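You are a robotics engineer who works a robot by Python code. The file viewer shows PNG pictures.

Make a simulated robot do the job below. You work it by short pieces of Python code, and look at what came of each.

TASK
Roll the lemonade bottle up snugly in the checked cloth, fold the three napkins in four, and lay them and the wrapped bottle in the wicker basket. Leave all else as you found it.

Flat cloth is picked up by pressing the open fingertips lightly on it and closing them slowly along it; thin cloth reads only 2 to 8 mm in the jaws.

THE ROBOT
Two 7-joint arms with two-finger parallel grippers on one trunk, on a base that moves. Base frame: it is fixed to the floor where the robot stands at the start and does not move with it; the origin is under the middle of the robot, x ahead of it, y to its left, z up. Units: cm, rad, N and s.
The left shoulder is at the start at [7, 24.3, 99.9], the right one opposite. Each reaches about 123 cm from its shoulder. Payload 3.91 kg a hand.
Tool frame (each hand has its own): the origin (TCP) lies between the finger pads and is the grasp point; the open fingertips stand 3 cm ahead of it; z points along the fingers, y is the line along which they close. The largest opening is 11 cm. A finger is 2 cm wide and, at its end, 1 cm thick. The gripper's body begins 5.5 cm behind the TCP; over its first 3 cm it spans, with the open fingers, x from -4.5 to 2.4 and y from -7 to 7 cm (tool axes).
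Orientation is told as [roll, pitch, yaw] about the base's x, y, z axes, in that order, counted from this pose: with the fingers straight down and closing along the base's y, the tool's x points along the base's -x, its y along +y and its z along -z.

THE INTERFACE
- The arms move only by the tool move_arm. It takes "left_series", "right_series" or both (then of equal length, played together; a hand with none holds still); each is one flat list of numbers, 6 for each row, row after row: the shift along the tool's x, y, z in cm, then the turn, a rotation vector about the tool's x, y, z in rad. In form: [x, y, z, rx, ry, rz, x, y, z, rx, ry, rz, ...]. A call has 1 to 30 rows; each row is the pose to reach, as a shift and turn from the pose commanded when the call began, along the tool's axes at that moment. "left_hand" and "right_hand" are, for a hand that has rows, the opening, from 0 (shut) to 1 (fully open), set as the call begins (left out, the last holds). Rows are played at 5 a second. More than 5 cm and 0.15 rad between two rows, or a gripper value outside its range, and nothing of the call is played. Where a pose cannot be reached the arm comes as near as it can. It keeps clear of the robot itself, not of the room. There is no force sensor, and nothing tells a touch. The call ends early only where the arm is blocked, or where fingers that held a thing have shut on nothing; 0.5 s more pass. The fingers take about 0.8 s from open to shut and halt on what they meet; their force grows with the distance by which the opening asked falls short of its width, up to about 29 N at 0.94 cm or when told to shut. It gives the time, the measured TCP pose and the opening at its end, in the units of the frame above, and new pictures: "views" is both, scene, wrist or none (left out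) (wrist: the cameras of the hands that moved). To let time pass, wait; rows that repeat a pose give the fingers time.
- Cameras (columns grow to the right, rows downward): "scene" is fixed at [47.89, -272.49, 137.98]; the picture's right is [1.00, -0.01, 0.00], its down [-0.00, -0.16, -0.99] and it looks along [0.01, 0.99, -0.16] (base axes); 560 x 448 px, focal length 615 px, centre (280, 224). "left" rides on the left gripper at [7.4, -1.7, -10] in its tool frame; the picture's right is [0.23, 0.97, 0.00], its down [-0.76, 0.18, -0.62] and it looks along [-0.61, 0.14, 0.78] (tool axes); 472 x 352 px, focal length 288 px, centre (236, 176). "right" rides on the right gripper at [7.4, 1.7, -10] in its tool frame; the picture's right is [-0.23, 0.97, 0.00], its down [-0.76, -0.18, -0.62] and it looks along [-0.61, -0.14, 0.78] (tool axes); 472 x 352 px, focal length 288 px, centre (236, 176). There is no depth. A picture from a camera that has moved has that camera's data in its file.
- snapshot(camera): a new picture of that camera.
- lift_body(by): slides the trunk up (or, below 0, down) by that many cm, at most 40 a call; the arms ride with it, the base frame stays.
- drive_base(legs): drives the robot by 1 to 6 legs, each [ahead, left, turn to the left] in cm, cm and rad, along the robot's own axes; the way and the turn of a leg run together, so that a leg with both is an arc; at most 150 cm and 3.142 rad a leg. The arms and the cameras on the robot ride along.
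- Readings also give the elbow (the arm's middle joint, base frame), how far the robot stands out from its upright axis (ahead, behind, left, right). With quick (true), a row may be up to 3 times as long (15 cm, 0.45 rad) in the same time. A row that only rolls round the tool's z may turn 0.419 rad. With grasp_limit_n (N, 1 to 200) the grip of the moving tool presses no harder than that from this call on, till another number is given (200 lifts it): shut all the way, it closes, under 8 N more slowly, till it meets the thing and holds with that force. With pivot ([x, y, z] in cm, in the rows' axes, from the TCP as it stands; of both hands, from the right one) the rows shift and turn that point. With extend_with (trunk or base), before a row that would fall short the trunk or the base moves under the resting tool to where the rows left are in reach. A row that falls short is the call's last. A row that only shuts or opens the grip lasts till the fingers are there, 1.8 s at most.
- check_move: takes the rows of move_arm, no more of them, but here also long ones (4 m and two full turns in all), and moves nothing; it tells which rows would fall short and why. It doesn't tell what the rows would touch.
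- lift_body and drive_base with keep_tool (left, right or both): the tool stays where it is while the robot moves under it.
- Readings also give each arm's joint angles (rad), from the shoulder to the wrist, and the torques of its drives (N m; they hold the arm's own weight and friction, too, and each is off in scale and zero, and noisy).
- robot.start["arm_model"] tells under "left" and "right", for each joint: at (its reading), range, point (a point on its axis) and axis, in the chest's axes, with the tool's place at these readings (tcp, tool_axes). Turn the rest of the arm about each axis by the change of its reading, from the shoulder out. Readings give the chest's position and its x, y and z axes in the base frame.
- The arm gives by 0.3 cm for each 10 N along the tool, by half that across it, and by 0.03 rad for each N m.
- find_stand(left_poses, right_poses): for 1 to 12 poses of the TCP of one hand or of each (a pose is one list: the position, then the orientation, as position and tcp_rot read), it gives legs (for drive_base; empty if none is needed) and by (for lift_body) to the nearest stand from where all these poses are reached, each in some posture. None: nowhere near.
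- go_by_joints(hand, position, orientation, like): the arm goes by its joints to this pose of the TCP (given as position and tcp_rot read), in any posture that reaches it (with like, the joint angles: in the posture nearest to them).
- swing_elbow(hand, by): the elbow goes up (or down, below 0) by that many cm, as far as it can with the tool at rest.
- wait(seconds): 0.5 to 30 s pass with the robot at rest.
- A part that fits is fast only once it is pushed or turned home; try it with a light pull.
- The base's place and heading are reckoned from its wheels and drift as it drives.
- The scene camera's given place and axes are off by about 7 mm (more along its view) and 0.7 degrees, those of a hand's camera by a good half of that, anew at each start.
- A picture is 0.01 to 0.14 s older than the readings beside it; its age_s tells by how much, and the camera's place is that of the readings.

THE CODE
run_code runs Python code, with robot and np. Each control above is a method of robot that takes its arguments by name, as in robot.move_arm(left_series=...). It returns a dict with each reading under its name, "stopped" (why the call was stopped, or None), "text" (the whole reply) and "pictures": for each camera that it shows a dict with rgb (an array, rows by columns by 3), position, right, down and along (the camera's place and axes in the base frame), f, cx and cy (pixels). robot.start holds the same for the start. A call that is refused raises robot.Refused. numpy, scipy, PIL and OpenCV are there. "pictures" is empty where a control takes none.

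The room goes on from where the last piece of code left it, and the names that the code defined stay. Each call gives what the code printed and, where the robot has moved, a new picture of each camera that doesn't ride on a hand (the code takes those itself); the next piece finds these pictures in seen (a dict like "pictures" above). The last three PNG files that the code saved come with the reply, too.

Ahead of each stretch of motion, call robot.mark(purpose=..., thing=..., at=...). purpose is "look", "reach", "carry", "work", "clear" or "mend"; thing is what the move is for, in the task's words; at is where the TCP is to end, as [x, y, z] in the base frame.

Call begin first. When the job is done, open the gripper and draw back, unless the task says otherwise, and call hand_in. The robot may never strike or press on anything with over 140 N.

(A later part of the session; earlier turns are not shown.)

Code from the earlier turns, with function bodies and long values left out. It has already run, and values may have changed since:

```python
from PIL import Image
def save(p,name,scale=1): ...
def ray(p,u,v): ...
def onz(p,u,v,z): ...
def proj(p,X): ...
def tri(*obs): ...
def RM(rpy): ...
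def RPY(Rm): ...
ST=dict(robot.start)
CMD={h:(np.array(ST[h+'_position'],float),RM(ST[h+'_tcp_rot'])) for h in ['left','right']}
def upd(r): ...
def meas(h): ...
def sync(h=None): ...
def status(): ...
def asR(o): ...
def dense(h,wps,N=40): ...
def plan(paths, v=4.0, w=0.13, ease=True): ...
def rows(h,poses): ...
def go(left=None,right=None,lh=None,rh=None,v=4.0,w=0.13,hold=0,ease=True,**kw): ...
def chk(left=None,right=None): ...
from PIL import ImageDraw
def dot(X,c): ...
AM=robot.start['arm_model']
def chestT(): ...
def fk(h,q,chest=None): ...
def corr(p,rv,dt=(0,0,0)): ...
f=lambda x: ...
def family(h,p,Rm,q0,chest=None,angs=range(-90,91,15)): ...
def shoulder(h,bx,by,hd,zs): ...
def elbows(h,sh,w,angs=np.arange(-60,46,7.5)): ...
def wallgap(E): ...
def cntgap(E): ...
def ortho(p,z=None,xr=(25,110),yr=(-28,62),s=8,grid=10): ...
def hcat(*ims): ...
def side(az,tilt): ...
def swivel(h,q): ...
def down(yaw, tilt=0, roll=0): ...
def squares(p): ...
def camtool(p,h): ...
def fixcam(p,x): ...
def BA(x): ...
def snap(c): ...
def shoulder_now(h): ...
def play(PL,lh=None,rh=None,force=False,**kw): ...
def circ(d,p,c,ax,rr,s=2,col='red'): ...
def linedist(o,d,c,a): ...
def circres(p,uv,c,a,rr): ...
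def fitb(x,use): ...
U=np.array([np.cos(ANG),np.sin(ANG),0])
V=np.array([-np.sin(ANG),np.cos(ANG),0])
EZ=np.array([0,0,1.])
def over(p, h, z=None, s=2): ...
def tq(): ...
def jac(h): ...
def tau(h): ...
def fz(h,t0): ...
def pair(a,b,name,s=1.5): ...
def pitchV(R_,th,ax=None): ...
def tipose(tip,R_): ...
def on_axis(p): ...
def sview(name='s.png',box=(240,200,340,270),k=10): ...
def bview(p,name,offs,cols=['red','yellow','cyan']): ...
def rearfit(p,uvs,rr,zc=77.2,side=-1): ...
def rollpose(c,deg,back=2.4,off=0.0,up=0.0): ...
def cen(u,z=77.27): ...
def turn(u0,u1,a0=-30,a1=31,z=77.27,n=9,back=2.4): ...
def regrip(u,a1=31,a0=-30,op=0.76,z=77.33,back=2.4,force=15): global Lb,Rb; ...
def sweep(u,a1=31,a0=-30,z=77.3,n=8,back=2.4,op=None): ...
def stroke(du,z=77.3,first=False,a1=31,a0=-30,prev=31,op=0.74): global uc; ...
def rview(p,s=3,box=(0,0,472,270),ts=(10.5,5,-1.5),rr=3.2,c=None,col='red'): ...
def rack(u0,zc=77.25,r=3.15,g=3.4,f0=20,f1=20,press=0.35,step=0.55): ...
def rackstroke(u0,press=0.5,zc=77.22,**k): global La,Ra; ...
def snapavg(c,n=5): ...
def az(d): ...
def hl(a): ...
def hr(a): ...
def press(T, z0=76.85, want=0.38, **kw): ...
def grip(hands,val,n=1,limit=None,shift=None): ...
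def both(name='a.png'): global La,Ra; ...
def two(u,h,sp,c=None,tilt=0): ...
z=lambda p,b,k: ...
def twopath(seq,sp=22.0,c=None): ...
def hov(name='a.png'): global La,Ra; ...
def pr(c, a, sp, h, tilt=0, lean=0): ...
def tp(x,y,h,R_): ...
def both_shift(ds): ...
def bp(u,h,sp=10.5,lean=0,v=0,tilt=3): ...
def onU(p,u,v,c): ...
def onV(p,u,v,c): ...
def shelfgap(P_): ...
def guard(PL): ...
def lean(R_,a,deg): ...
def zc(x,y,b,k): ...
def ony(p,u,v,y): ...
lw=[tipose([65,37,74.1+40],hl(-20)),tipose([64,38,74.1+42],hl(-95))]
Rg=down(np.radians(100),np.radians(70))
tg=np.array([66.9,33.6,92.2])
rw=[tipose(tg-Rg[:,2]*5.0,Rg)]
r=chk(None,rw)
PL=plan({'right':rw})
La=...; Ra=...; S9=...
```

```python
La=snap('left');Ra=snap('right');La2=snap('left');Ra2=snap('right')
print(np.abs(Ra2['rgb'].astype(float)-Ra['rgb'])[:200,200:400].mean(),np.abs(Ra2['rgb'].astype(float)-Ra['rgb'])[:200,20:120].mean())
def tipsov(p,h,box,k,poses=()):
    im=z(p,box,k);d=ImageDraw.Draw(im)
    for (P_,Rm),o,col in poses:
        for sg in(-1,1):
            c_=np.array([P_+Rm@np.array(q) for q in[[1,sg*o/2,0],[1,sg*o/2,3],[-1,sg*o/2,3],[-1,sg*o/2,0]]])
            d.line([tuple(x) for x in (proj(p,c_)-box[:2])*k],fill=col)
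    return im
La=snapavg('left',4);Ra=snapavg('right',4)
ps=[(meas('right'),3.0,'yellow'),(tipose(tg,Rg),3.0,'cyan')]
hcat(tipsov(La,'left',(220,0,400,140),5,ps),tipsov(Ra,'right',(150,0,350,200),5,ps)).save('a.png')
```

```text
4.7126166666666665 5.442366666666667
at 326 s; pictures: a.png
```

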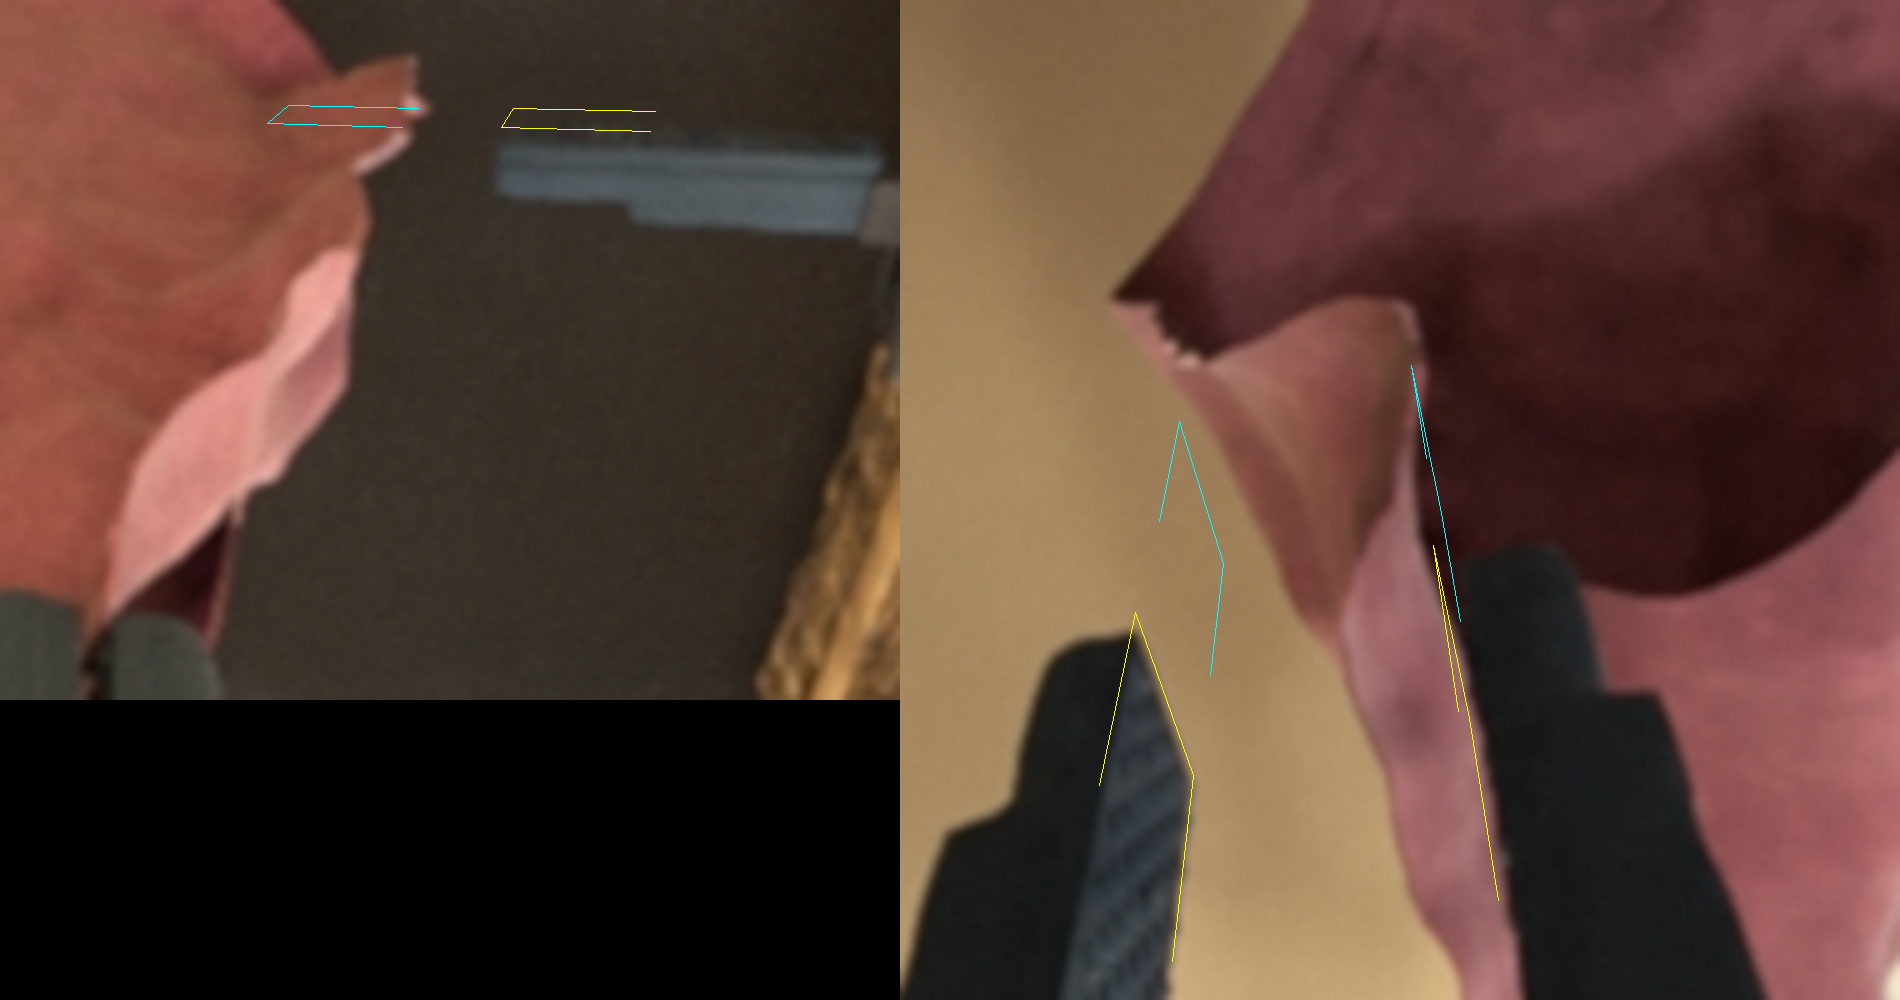

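```python
P_,Rm=meas('right');o=ST['right_opening']
for sg in(1,-1):
    tipc=P_+Rm@np.array([-1,sg*(o/2+0.5),3]);print(sg,tipc.round(1),(proj(La,tipc)-[220,0])*5)
print(La['position'],Ra['position'])
for uvL in[(415,57),(425,105),(405,135),(360,172),(345,75)]:
    for uvR in [(505,305),(525,380),(445,620)]:
        X,e=tri((La,220+uvL[0]/5,uvL[1]/5),(Ra,150+uvR[0]/5,uvR[1]/5));print(uvL,uvR,X,np.round(e,1).tolist(),(Rm.T@(X-P_)).round(1))
robot.wait(seconds=2)
La=snapavg('left',2);Ra=snapavg('right',2)
hcat(tipsov(La,'left',(220,0,400,140),5,ps),tipsov(Ra,'right',(150,0,350,200),5,ps)).save('a.png')
```

```text
1 [65.7 28.9 94.9] [498.19114989 154.92744003]
-1 [69.7 29.6 94.9] [526.51483039 -70.36632964]
[ 71.550767    38.87102809 128.88188286] [68.51800725 14.29086619 91.68862806]
(415, 57) (505, 305) [66.33 30.14 90.67] [[-0.3, 4.3], [-8.5, 0.7]] [2.6 1.2 5.5]
(415, 57) (525, 380) [66.34 30.28 91.42] [[-0.4, 5.2], [-9.9, 0.7]] [1.8 1.2 5.4]
(415, 57) (445, 620) [67.16 30.94 93.84] [[-0.0, 0.1], [-0.1, 0.0]] [-0.6  0.3  5. ]
(425, 105) (505, 305) [65.9  29.74 90.77] [[0.0, -0.6], [1.2, -0.1]] [2.6 1.7 5.2]
(425, 105) (525, 380) [65.91 29.9  91.5 ] [[-0.0, 0.4], [-0.7, 0.0]] [1.8 1.7 5.1]
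(425, 105) (445, 620) [66.75 30.54 93.87] [[0.6, -4.6], [7.8, -0.4]] [-0.6  0.7  4.7]
(405, 135) (505, 305) [65.53 30.11 90.81] [[0.3, -3.5], [7.2, -0.2]] [2.4 2.  5.6]
(405, 135) (525, 380) [65.55 30.26 91.55] [[0.2, -2.6], [5.1, -0.1]] [1.6 2.  5.5]
(405, 135) (445, 620) [66.43 30.88 93.98] [[0.9, -7.6], [12.7, -0.4]] [-0.8  1.   5. ]
(360, 172) (505, 305) [64.99 31.05 90.84] [[0.4, -7.0], [13.8, -0.1]] [2.  2.4 6.5]
(360, 172) (525, 380) [65.02 31.2  91.63] [[0.3, -6.1], [11.4, -0.1]] [1.2 2.3 6.4]
(360, 172) (445, 620) [65.99 31.77 94.19] [[1.1, -11.4], [18.2, -0.2]] [-1.3  1.3  5.9]
(345, 75) (505, 305) [65.91 31.68 90.6 ] [[-0.2, 2.6], [-4.8, 0.3]] [2.1 1.4 7. ]
(345, 75) (525, 380) [65.93 31.81 91.42] [[-0.2, 3.7], [-6.4, 0.4]] [1.3 1.3 6.9]
(345, 75) (445, 620) [66.85 32.4  94.06] [[0.2, -1.9], [2.9, -0.2]] [-1.4  0.3  6.3]
at 329 s; pictures: scene, a.png
```

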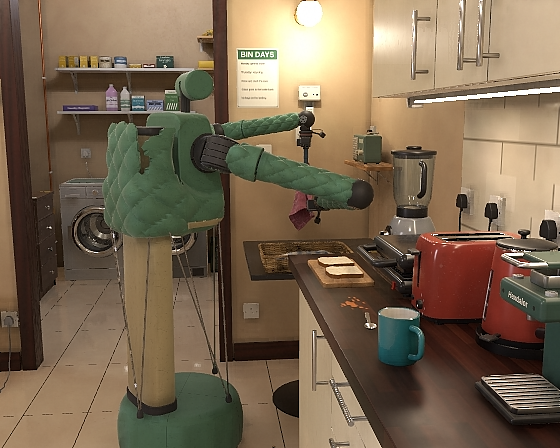

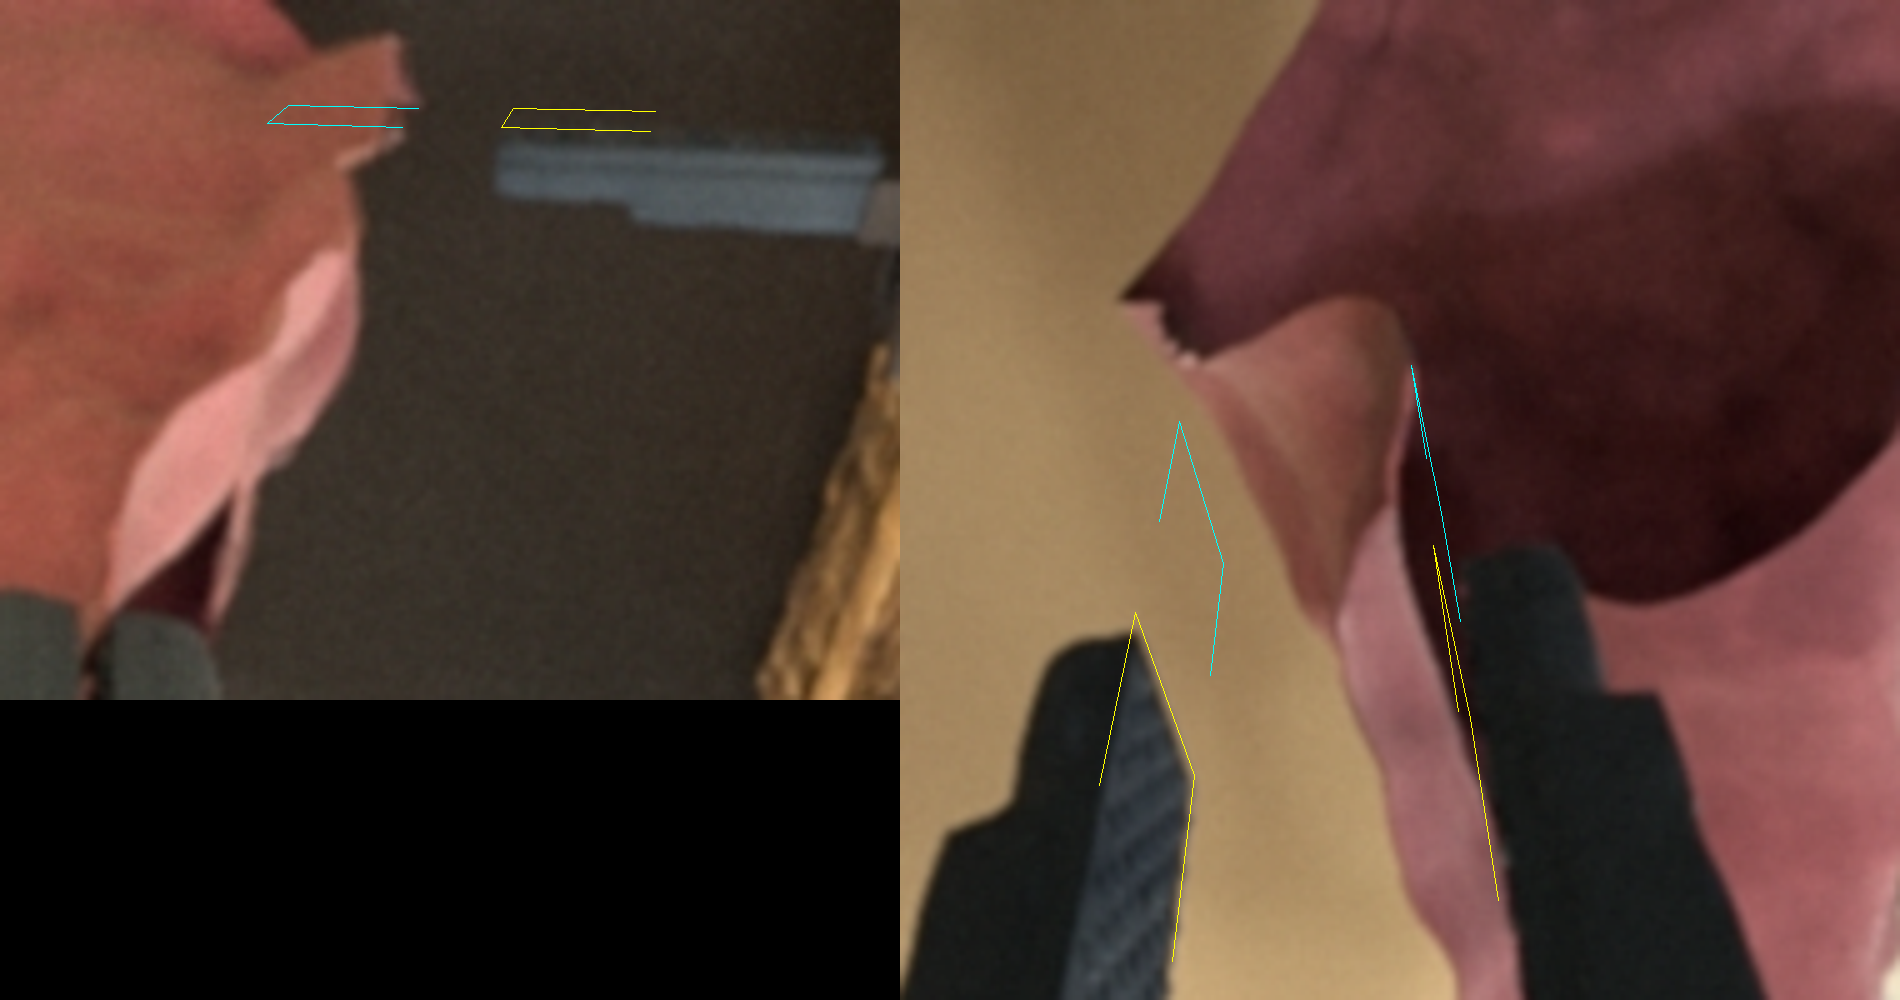

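```python
P_,Rm=CMD['right']
go(right=[(P_+Rm@np.array([1.0,0.8,0.7]),Rm),(P_+Rm@np.array([1.0,0.8,4.4]),Rm)],rh=0.33,v=1.6,verbose=False)
Ra=snap('right');La=snap('left');hcat(z(La,(220,0,400,140),4),z(Ra,(150,0,350,200),4)).save('b.png')
grip(['right'],0,n=5,limit=14)
Ra=snap('right');La=snap('left');hcat(z(La,(220,0,400,140),4),z(Ra,(150,0,350,200),4)).save('a.png')
```

```text
open {'right': 0.19} 333.2
at 333 s; pictures: scene, b.png, a.png
```

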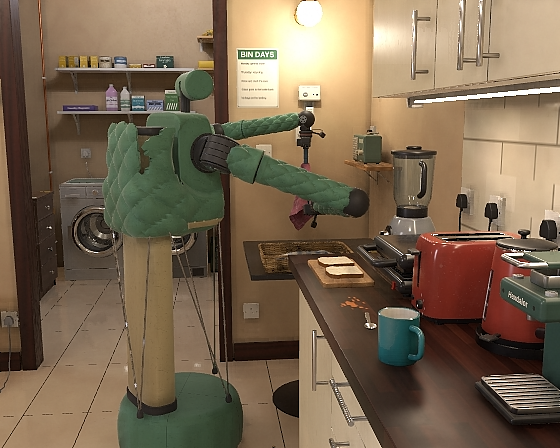

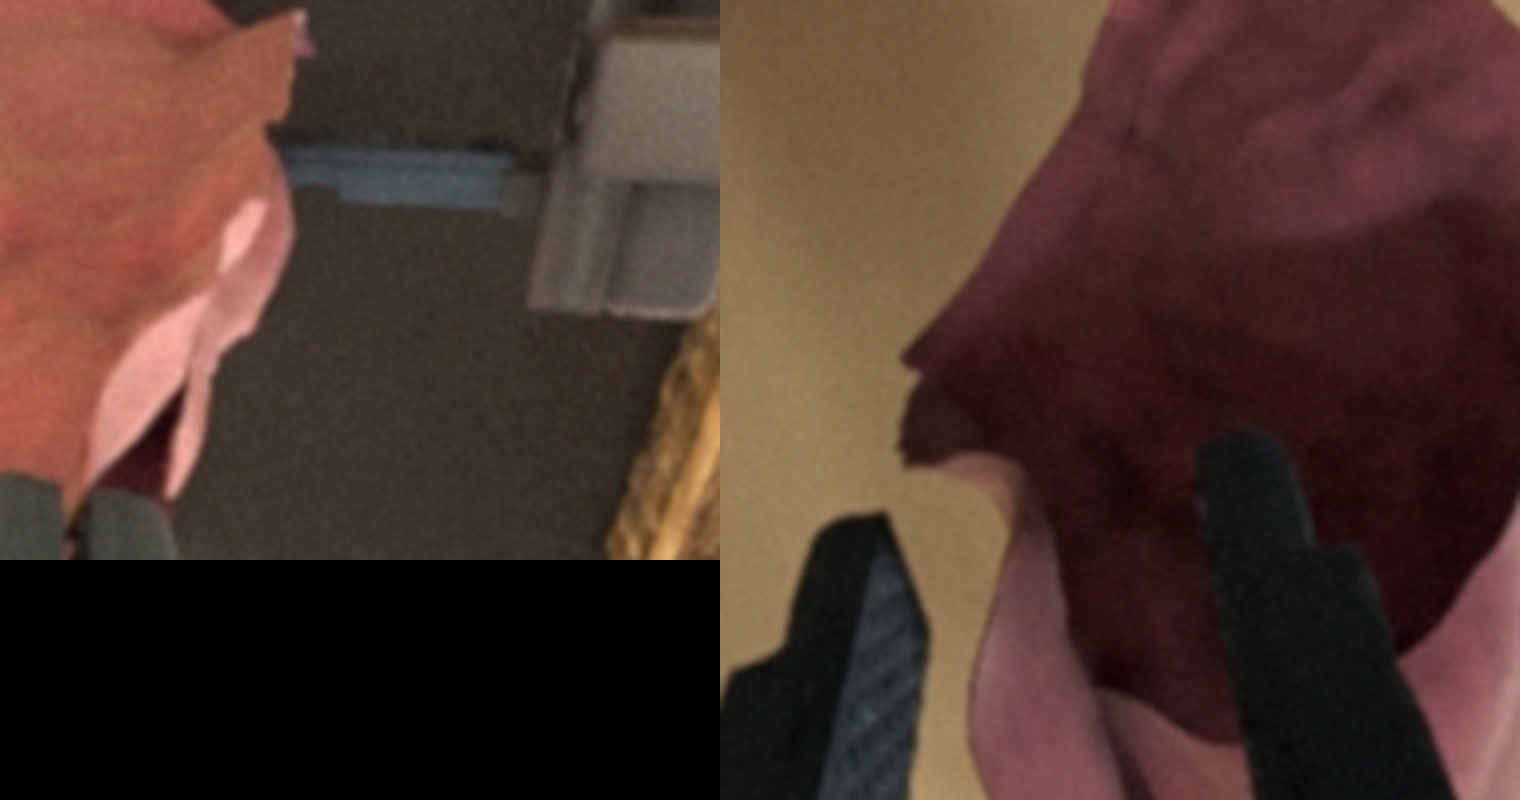

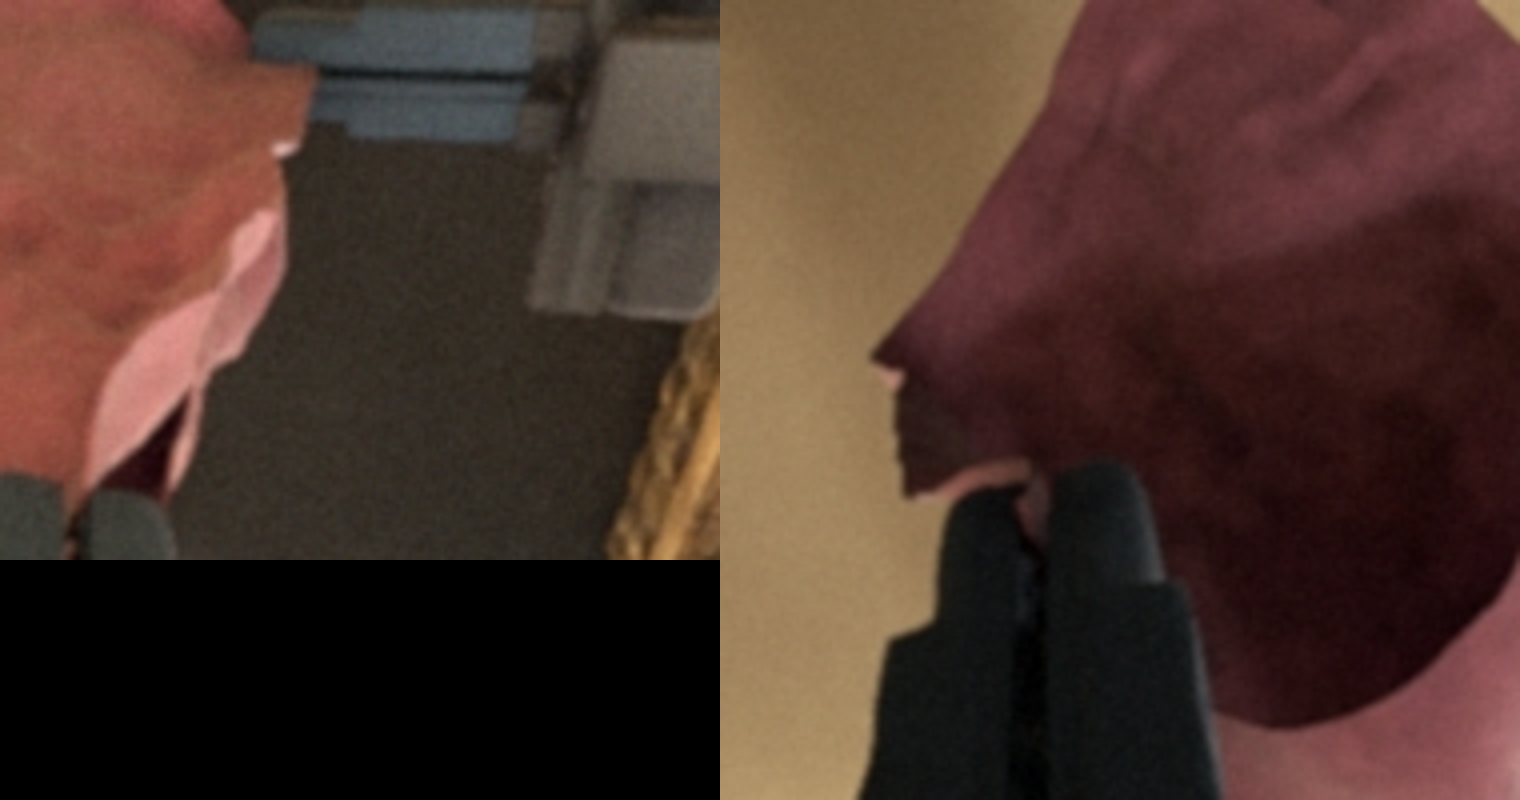

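```python
print(AM['left']['range'][6],AM['right']['range'][6])
def tipof(h): return CMD[h][0]+3*CMD[h][1][:,2]
tl,tr=tipof('left'),tipof('right');print(tl,tr,np.linalg.norm(tl-tr))
c0_=(tl+tr)/2;d0=(tl-tr)/np.linalg.norm(tl-tr);c1_=np.array([72,30,74.1+32])
from scipy.spatial.transform import Slerp
lw=[];rw=[]
for s_ in(0.25,0.5,0.75,1):
    d_=(1-s_)*d0+s_*V;d_/=np.linalg.norm(d_);cc=c0_+(c1_-c0_)*s_
    lw.append(tipose(cc+d_*11.7,hl(-95-35*s_)));rw.append(tipose(cc-d_*11.7,down(np.radians(100-4.5*s_),np.radians(70-60*s_))))
r=chk(lw,rw);PL=plan({'left':lw,'right':rw});print(guard(PL))
if 'every row' in r['text']:
    robot.mark(purpose='work',thing='pink napkin',at=list(rw[-1][0].round(1)))
    go(left=lw,right=rw,v=2.5,w=0.1,hold=3)
    La=snap('left');Ra=snap('right');hcat(Image.fromarray(La['rgb']).resize((708,528)),Image.fromarray(Ra['rgb']).resize((708,528))).save('a.png')
    S9=snap('scene');z(S9,(280,160,380,260),9).save('s.png')
```

```text
[-3.00197, 3.00197] [-3.00197, 3.00197]
[ 64.   38.  116.1] [66.26945052 32.56900742 91.46551947] 25.32792366655984
left hand would fall short: row 1, 2, 3, 4 (row 1: joint 7 at its end (1 is at the shoulder); short by 0.4 cm and 0.017 rad; another posture of the arm reaches the last pose; with extend_with the robot looks for a place from which the rows are in reach)
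{'left': (3.7, 81.5, 12.5), 'right': (8.5, 68.0, 12.1)}
at 333 s; pictures: scene
```

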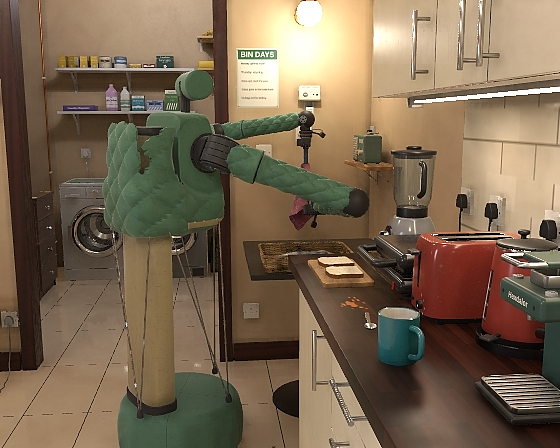

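```python
lw=[];rw=[]
for s_ in(0.25,0.5,0.75,1):
    d_=(1-s_)*d0+s_*V;d_/=np.linalg.norm(d_);cc=c0_+(c1_-c0_)*s_
    lw.append(tipose(cc+d_*11.7,hl(-95+5*s_)));rw.append(tipose(cc-d_*11.7,down(np.radians(100-4.5*s_),np.radians(70-60*s_))))
r=chk(lw,rw);PL=plan({'left':lw,'right':rw});print(guard(PL))
if 'every row' in r['text']:
    robot.mark(purpose='work',thing='pink napkin',at=list(rw[-1][0].round(1)))
    go(left=lw,right=rw,v=2.5,w=0.1,hold=3)
    La=snap('left');Ra=snap('right');hcat(Image.fromarray(La['rgb']).resize((708,528)),Image.fromarray(Ra['rgb']).resize((708,528))).save('a.png')
    S9=snap('scene');z(S9,(280,160,380,260),9).save('s.png')
```

```text
every row is in reach
{'left': (3.7, 81.5, 12.5), 'right': (8.5, 68.0, 12.1)}
left [70.9, 41.59, 108.99] [0.0, 0.004, 3.138] open 0.19 elbow [20.9, 51.6, 126.5] q [1.6, 0.59, -1.54, 1.52, 1.58, -1.61, -2.85]
right [73.18, 17.78, 109.06] [0.005, -0.174, 1.672] open 0.19 elbow [81.3, -34.9, 137.2] q [1.87, 0.65, -1.88, 1.89, 1.73, -1.21, 0.16]
t 336.3 stopped None chest [9.47, -20.94, 124.98] base [8.24, -21.75, 0.646] out [98.0, 27.0, 60.0, 63.0]
guard {'left': (3.6, 81.5, 12.5), 'right': (8.4, 68.2, 12.1)}
at 338 s; pictures: scene, a.png, s.png
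```

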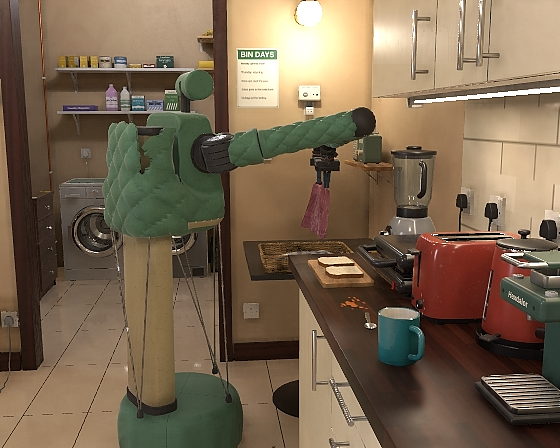

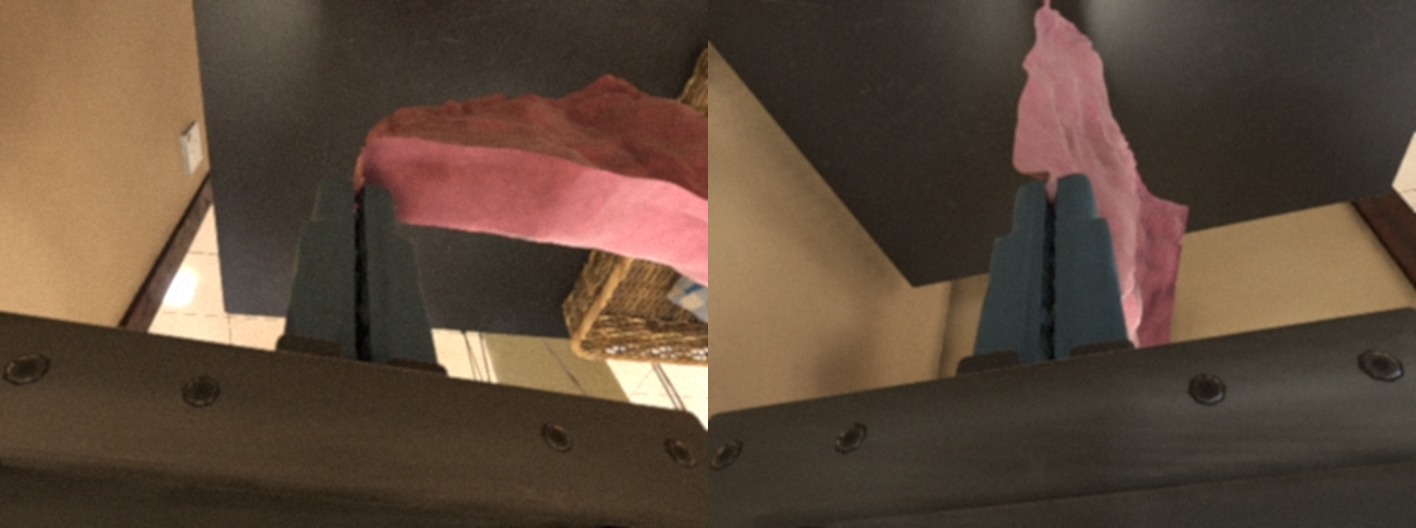

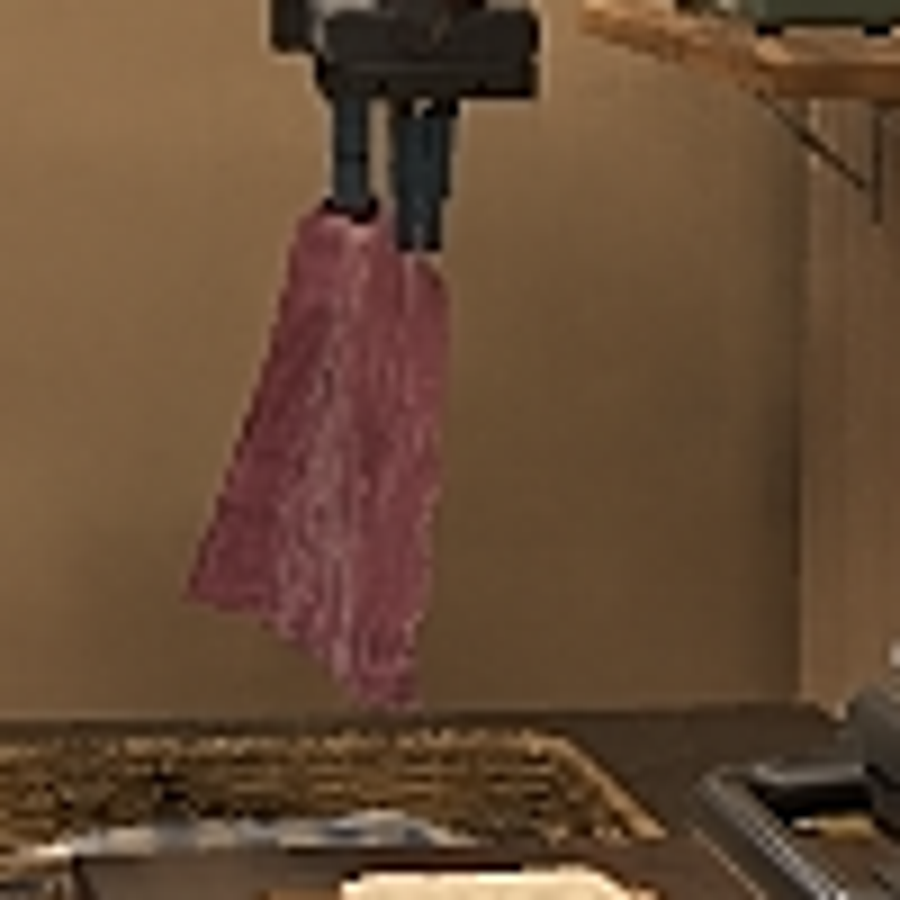

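```python
Wp=np.array([60.,28.0,0])
def cur(u,h,ln=0,sp=23.6):
    t=Wp+U*u+EZ*(74.1+h)
    return tipose(t+V*sp/2,lean(hl(-90),5.5,ln*0.6)),tipose(t-V*sp/2,lean(down(np.radians(95.5),np.radians(8)),5.5,ln))
s1=[cur(0,31),cur(-14,29.5)]
s2=[cur(-13.5,26.5),cur(-10.5,23.5,5),cur(-5,20,10),cur(2,14.5,15),cur(9,8.5,20),cur(14.5,3.0,22),cur(15.5,1.6,22)]
seq=s1+s2
r=chk([s[0] for s in seq],[s[1] for s in seq]);PL=plan({'left':[s[0] for s in seq],'right':[s[1] for s in seq]});g=guard(PL);print(g)
```

```text
left hand would fall short: row 9 (row 9: joint 7 at its end (1 is at the shoulder); short by 1.5 cm and 0.0 rad; another posture of the arm reaches the last pose; with extend_with the robot looks for a place from which the rows are in reach)
{'left': (1.6, 93.1, 11.4), 'right': (8.2, 82.0, 8.2)}
at 338 s; pictures: scene
```

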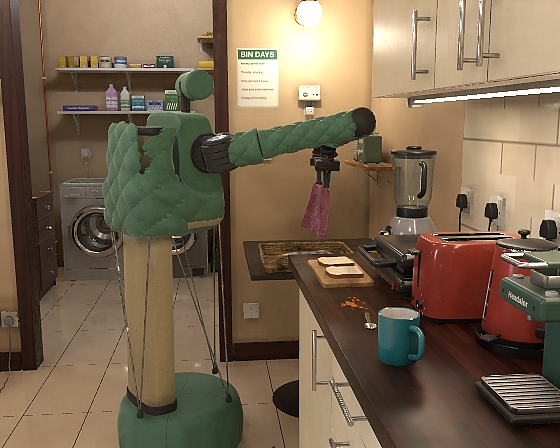

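```python
def cur(u,h,ln=0,sp=23.6,ya=-90):
    t=Wp+U*u+EZ*(74.1+h)
    return tipose(t+V*sp/2,lean(hl(ya),5.5,ln*0.5)),tipose(t-V*sp/2,lean(down(np.radians(95.5),np.radians(8)),5.5,ln))
s1=[cur(0,31),cur(-14,29.5)]
s2=[cur(-13.5,26.5),cur(-10.5,23.5,5,ya=-87),cur(-5,20,10,ya=-84),cur(2,14.5,15,ya=-80),cur(9,8.5,20,ya=-76),cur(14,3.5,22,ya=-74)]
seq=s1+s2
r=chk([s[0] for s in seq],[s[1] for s in seq])
if 'every row' in r['text']:
    robot.mark(purpose='work',thing='pink napkin',at=list(seq[-1][1][0].round(1)))
    go(left=[s[0] for s in s1],right=[s[1] for s in s1],v=2.8,hold=2,force=True)
    S9=snap('scene');z(S9,(240,160,340,260),7).save('s.png')
    if not ST['stopped']:
        go(left=[s[0] for s in s2],right=[s[1] for s in s2],v=2.2,force=True)
    La=snap('left');Ra=snap('right');hcat(Image.fromarray(La['rgb']).resize((708,528)),Image.fromarray(Ra['rgb']).resize((708,528))).save('a.png')
```

```text
every row is in reach
left [45.06, 38.29, 106.51] [-0.002, -0.002, 3.138] open 0.19 elbow [-2.1, 56.0, 125.3] q [1.57, 1.02, -1.55, 2.12, 1.57, -1.59, -2.69]
right [47.28, 14.37, 106.57] [0.0, -0.14, 1.667] open 0.19 elbow [78.9, -24.6, 140.6] q [1.91, 0.45, -1.88, 2.26, 1.6, -1.16, 0.76]
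t 341.5 stopped None chest [9.12, -20.87, 125.06] base [8.23, -21.75, 0.646] out [75.0, 27.0, 77.0, 53.0]
guard {'left': (1.6, 80.0, 13.9), 'right': (13.5, 66.9, 13.5)}
left [73.43, 41.07, 80.45] [-0.037, -0.187, -2.859] open 0.19 elbow [28.0, 46.4, 113.3] q [1.35, 0.42, -1.68, 1.22, 1.48, -1.49, -2.68]
right [76.18, 17.21, 80.36] [0.389, -0.127, 1.616] open 0.19 elbow [82.1, -31.2, 118.9] q [1.47, 0.6, -1.92, 1.56, 1.92, -1.06, -0.2]
t 347.7 stopped None chest [9.57, -20.94, 124.93] base [8.24, -21.75, 0.646] out [101.0, 27.0, 52.0, 61.0]
guard {'left': (1.6, 90.7, 11.8), 'right': (7.9, 80.4, 7.9)}
at 348 s; pictures: scene, s.png, a.png
```

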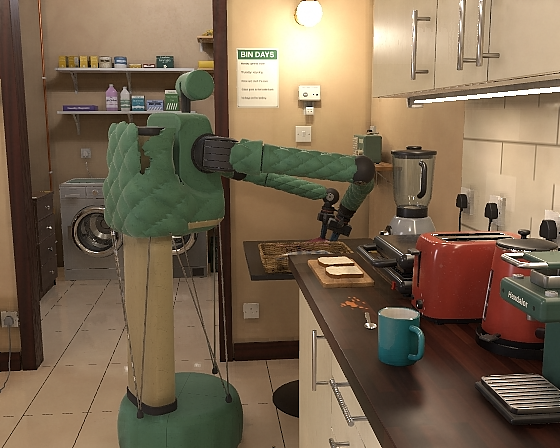

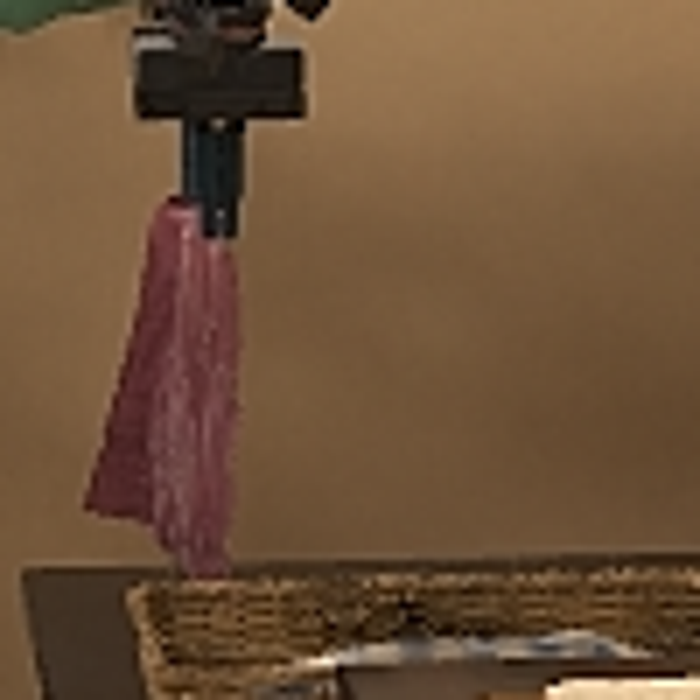

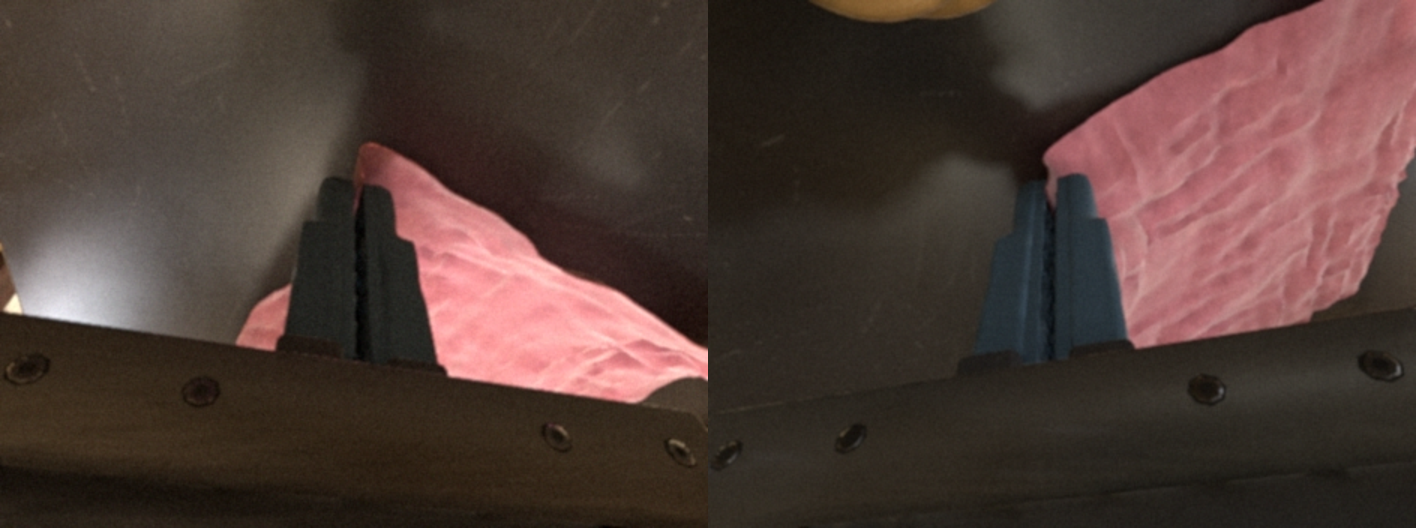

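```python
s=cur(15,2.2,22,sp=24,ya=-72)
go(left=[s[0]],right=[s[1]],v=1.5,verbose=False,force=True)
robot.mark(purpose='reach',thing='pink napkin',at=[63,17,77.1])
s=cur(16.2,2.6,22,sp=24,ya=-72)
play({'left':[CMD['left'],s[0]],'right':[CMD['right'],s[1]]},lh=0.42,rh=0.42,verbose=False)
s=cur(16.5,6.5,15,sp=25,ya=-66);e=two(2,11,24,Wp)
go(left=[s[0],e[0]],right=[s[1],e[1]],v=3.5,w=0.14)
La=snapavg('left');Ra=snapavg('right');hcat(Image.fromarray(La['rgb']).resize((708,528)),Image.fromarray(Ra['rgb']).resize((708,528))).save('a.png')
hcat(ortho(La,xr=(42,84),yr=(10,48),s=18,grid=5),ortho(Ra,xr=(42,84),yr=(10,48),s=18,grid=5)).save('b.png')
```

```text
left [60.84, 40.09, 88.1] [0.0, -0.002, -1.48] open 4.66 elbow [12.6, 53.6, 115.7] q [1.35, 0.74, -1.59, 1.73, 1.37, -1.42, -1.11]
right [63.12, 16.14, 88.16] [0.002, -0.002, 1.669] open 4.58 elbow [81.3, -25.5, 129.8] q [1.7, 0.49, -2.07, 1.95, 1.51, -1.12, 0.42]
t 353.6 stopped None chest [9.35, -20.88, 125.06] base [8.24, -21.75, 0.646] out [85.0, 27.0, 66.0, 56.0]
guard {'left': (2.6, 91.8, 9.1), 'right': (6.4, 80.3, 6.4)}
at 354 s; pictures: scene, a.png, b.png
```

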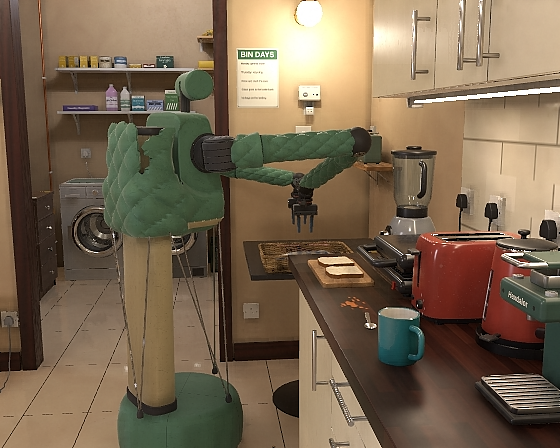

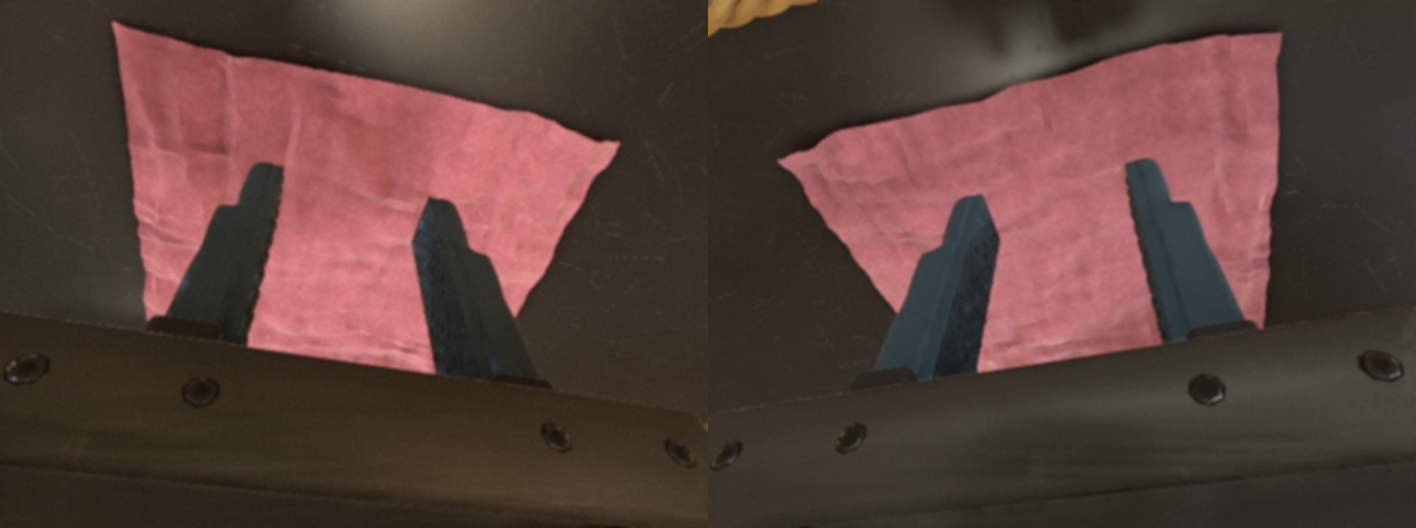

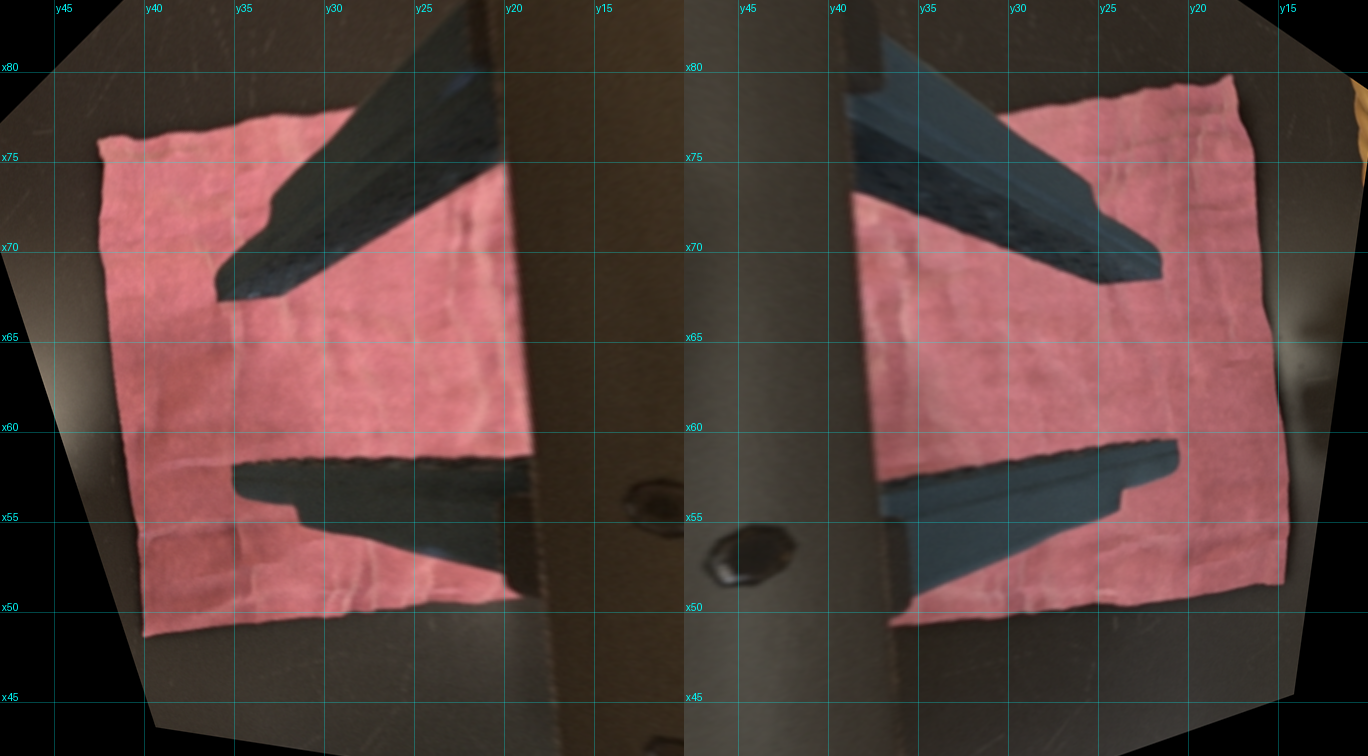

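```python
pL=np.array([62.7,39.7])+U[:2]*0.55;pR=np.array([65.4,17.5])+U[:2]*0.55
robot.mark(purpose='reach',thing='pink napkin',at=[*pL.round(1),77.1])
Rl=hl(6.5);Rr_=hr(6.5)
go(left=[(np.r_[pL,79.5],Rl)],right=[(np.r_[pR,79.5],Rr_)],v=3,verbose=False)
press({'left':(pL,Rl),'right':(pR,Rr_)},z0=76.75)
hov('b.png')
grip(['left','right'],0.2,limit=7.9)
grip(['left','right'],0,n=4,limit=14)
both('a.png')
```

```text
z {'left': (77.12, np.float64(0.37)), 'right': (77.06, np.float64(0.31))}
open {'left': 2.02, 'right': 2.1} 359.5
open {'left': 0.21, 'right': 0.21} 361.7
at 362 s; pictures: scene, b.png, a.png
```

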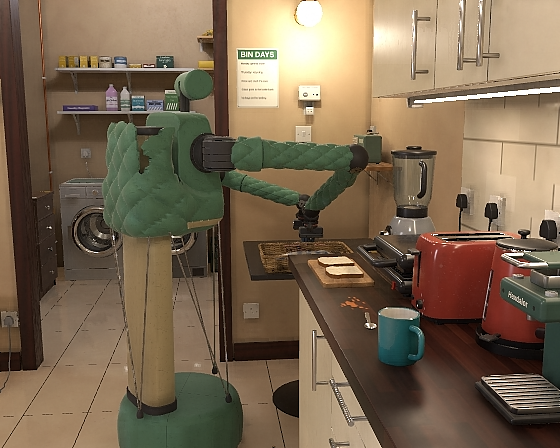

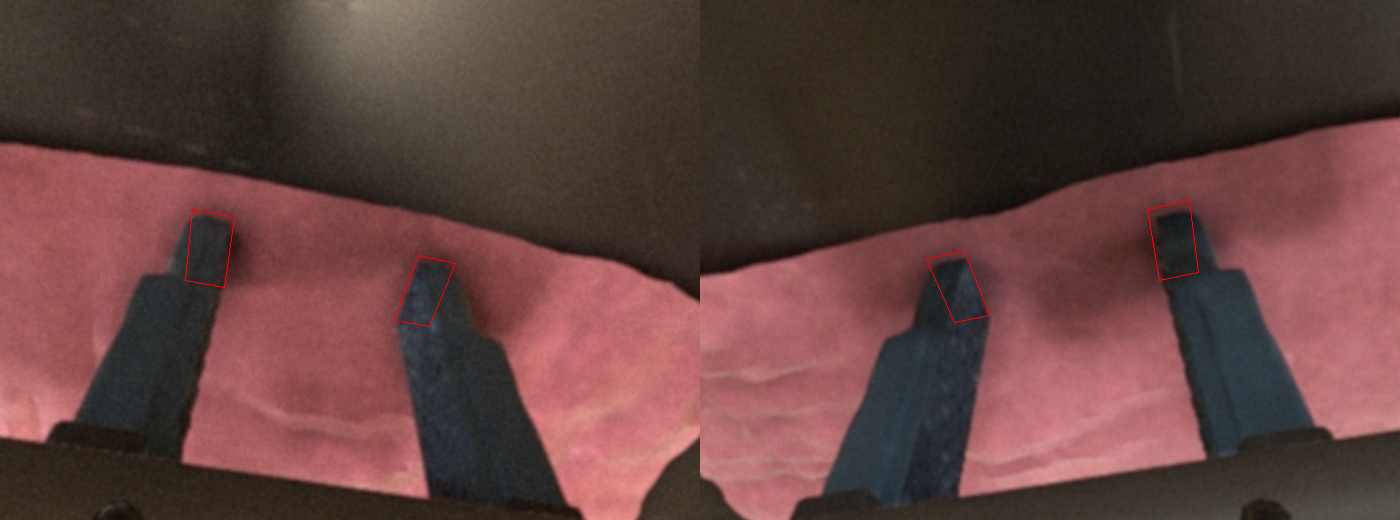

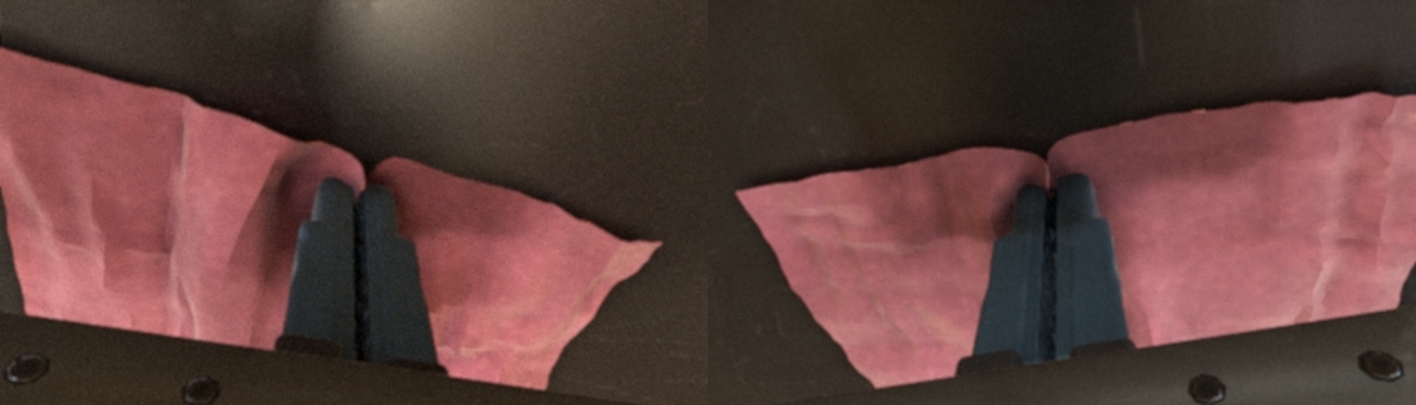

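```python
Cp=(pL+pR)/2;spP=np.linalg.norm(pL-pR);print(Cp,spP)
def sp1(u,h,ln=0,sp=None,a=6.0): return pr(Cp+az(a)[:2]*u,a,sp or spP,h,0,ln)
seq=[sp1(0.2,1.5),sp1(2,7),sp1(7,13),sp1(10.5,14.8)]
robot.mark(purpose='work',thing='pink napkin',at=list(sp1(-4,1,-30)[1][0].round(1)))
go(left=[s[0] for s in seq],right=[s[1] for s in seq],v=2.2,hold=3)
La=snap('left');Ra=snap('right');hcat(Image.fromarray(La['rgb']).resize((708,528)),Image.fromarray(Ra['rgb']).resize((708,528))).save('a.png')
```

```text
[64.59746791 28.65271516] 22.363586474445462
left [73.98, 40.79, 91.77] [0.0, -0.002, -1.468] open 0.19 elbow [24.1, 49.4, 117.1] q [1.4, 0.51, -1.56, 1.42, 1.43, -1.47, -1.2]
right [76.24, 18.56, 91.85] [0.005, 0.005, 1.676] open 0.21 elbow [81.7, -28.0, 130.9] q [1.72, 0.53, -2.03, 1.73, 1.64, -1.17, 0.12]
t 365.2 stopped None chest [9.53, -20.88, 125.09] base [8.24, -21.75, 0.646] out [96.0, 27.0, 56.0, 58.0]
guard {'left': (4.8, 85.1, 9.6), 'right': (9.2, 74.4, 9.2)}
at 366 s; pictures: scene, a.png
```

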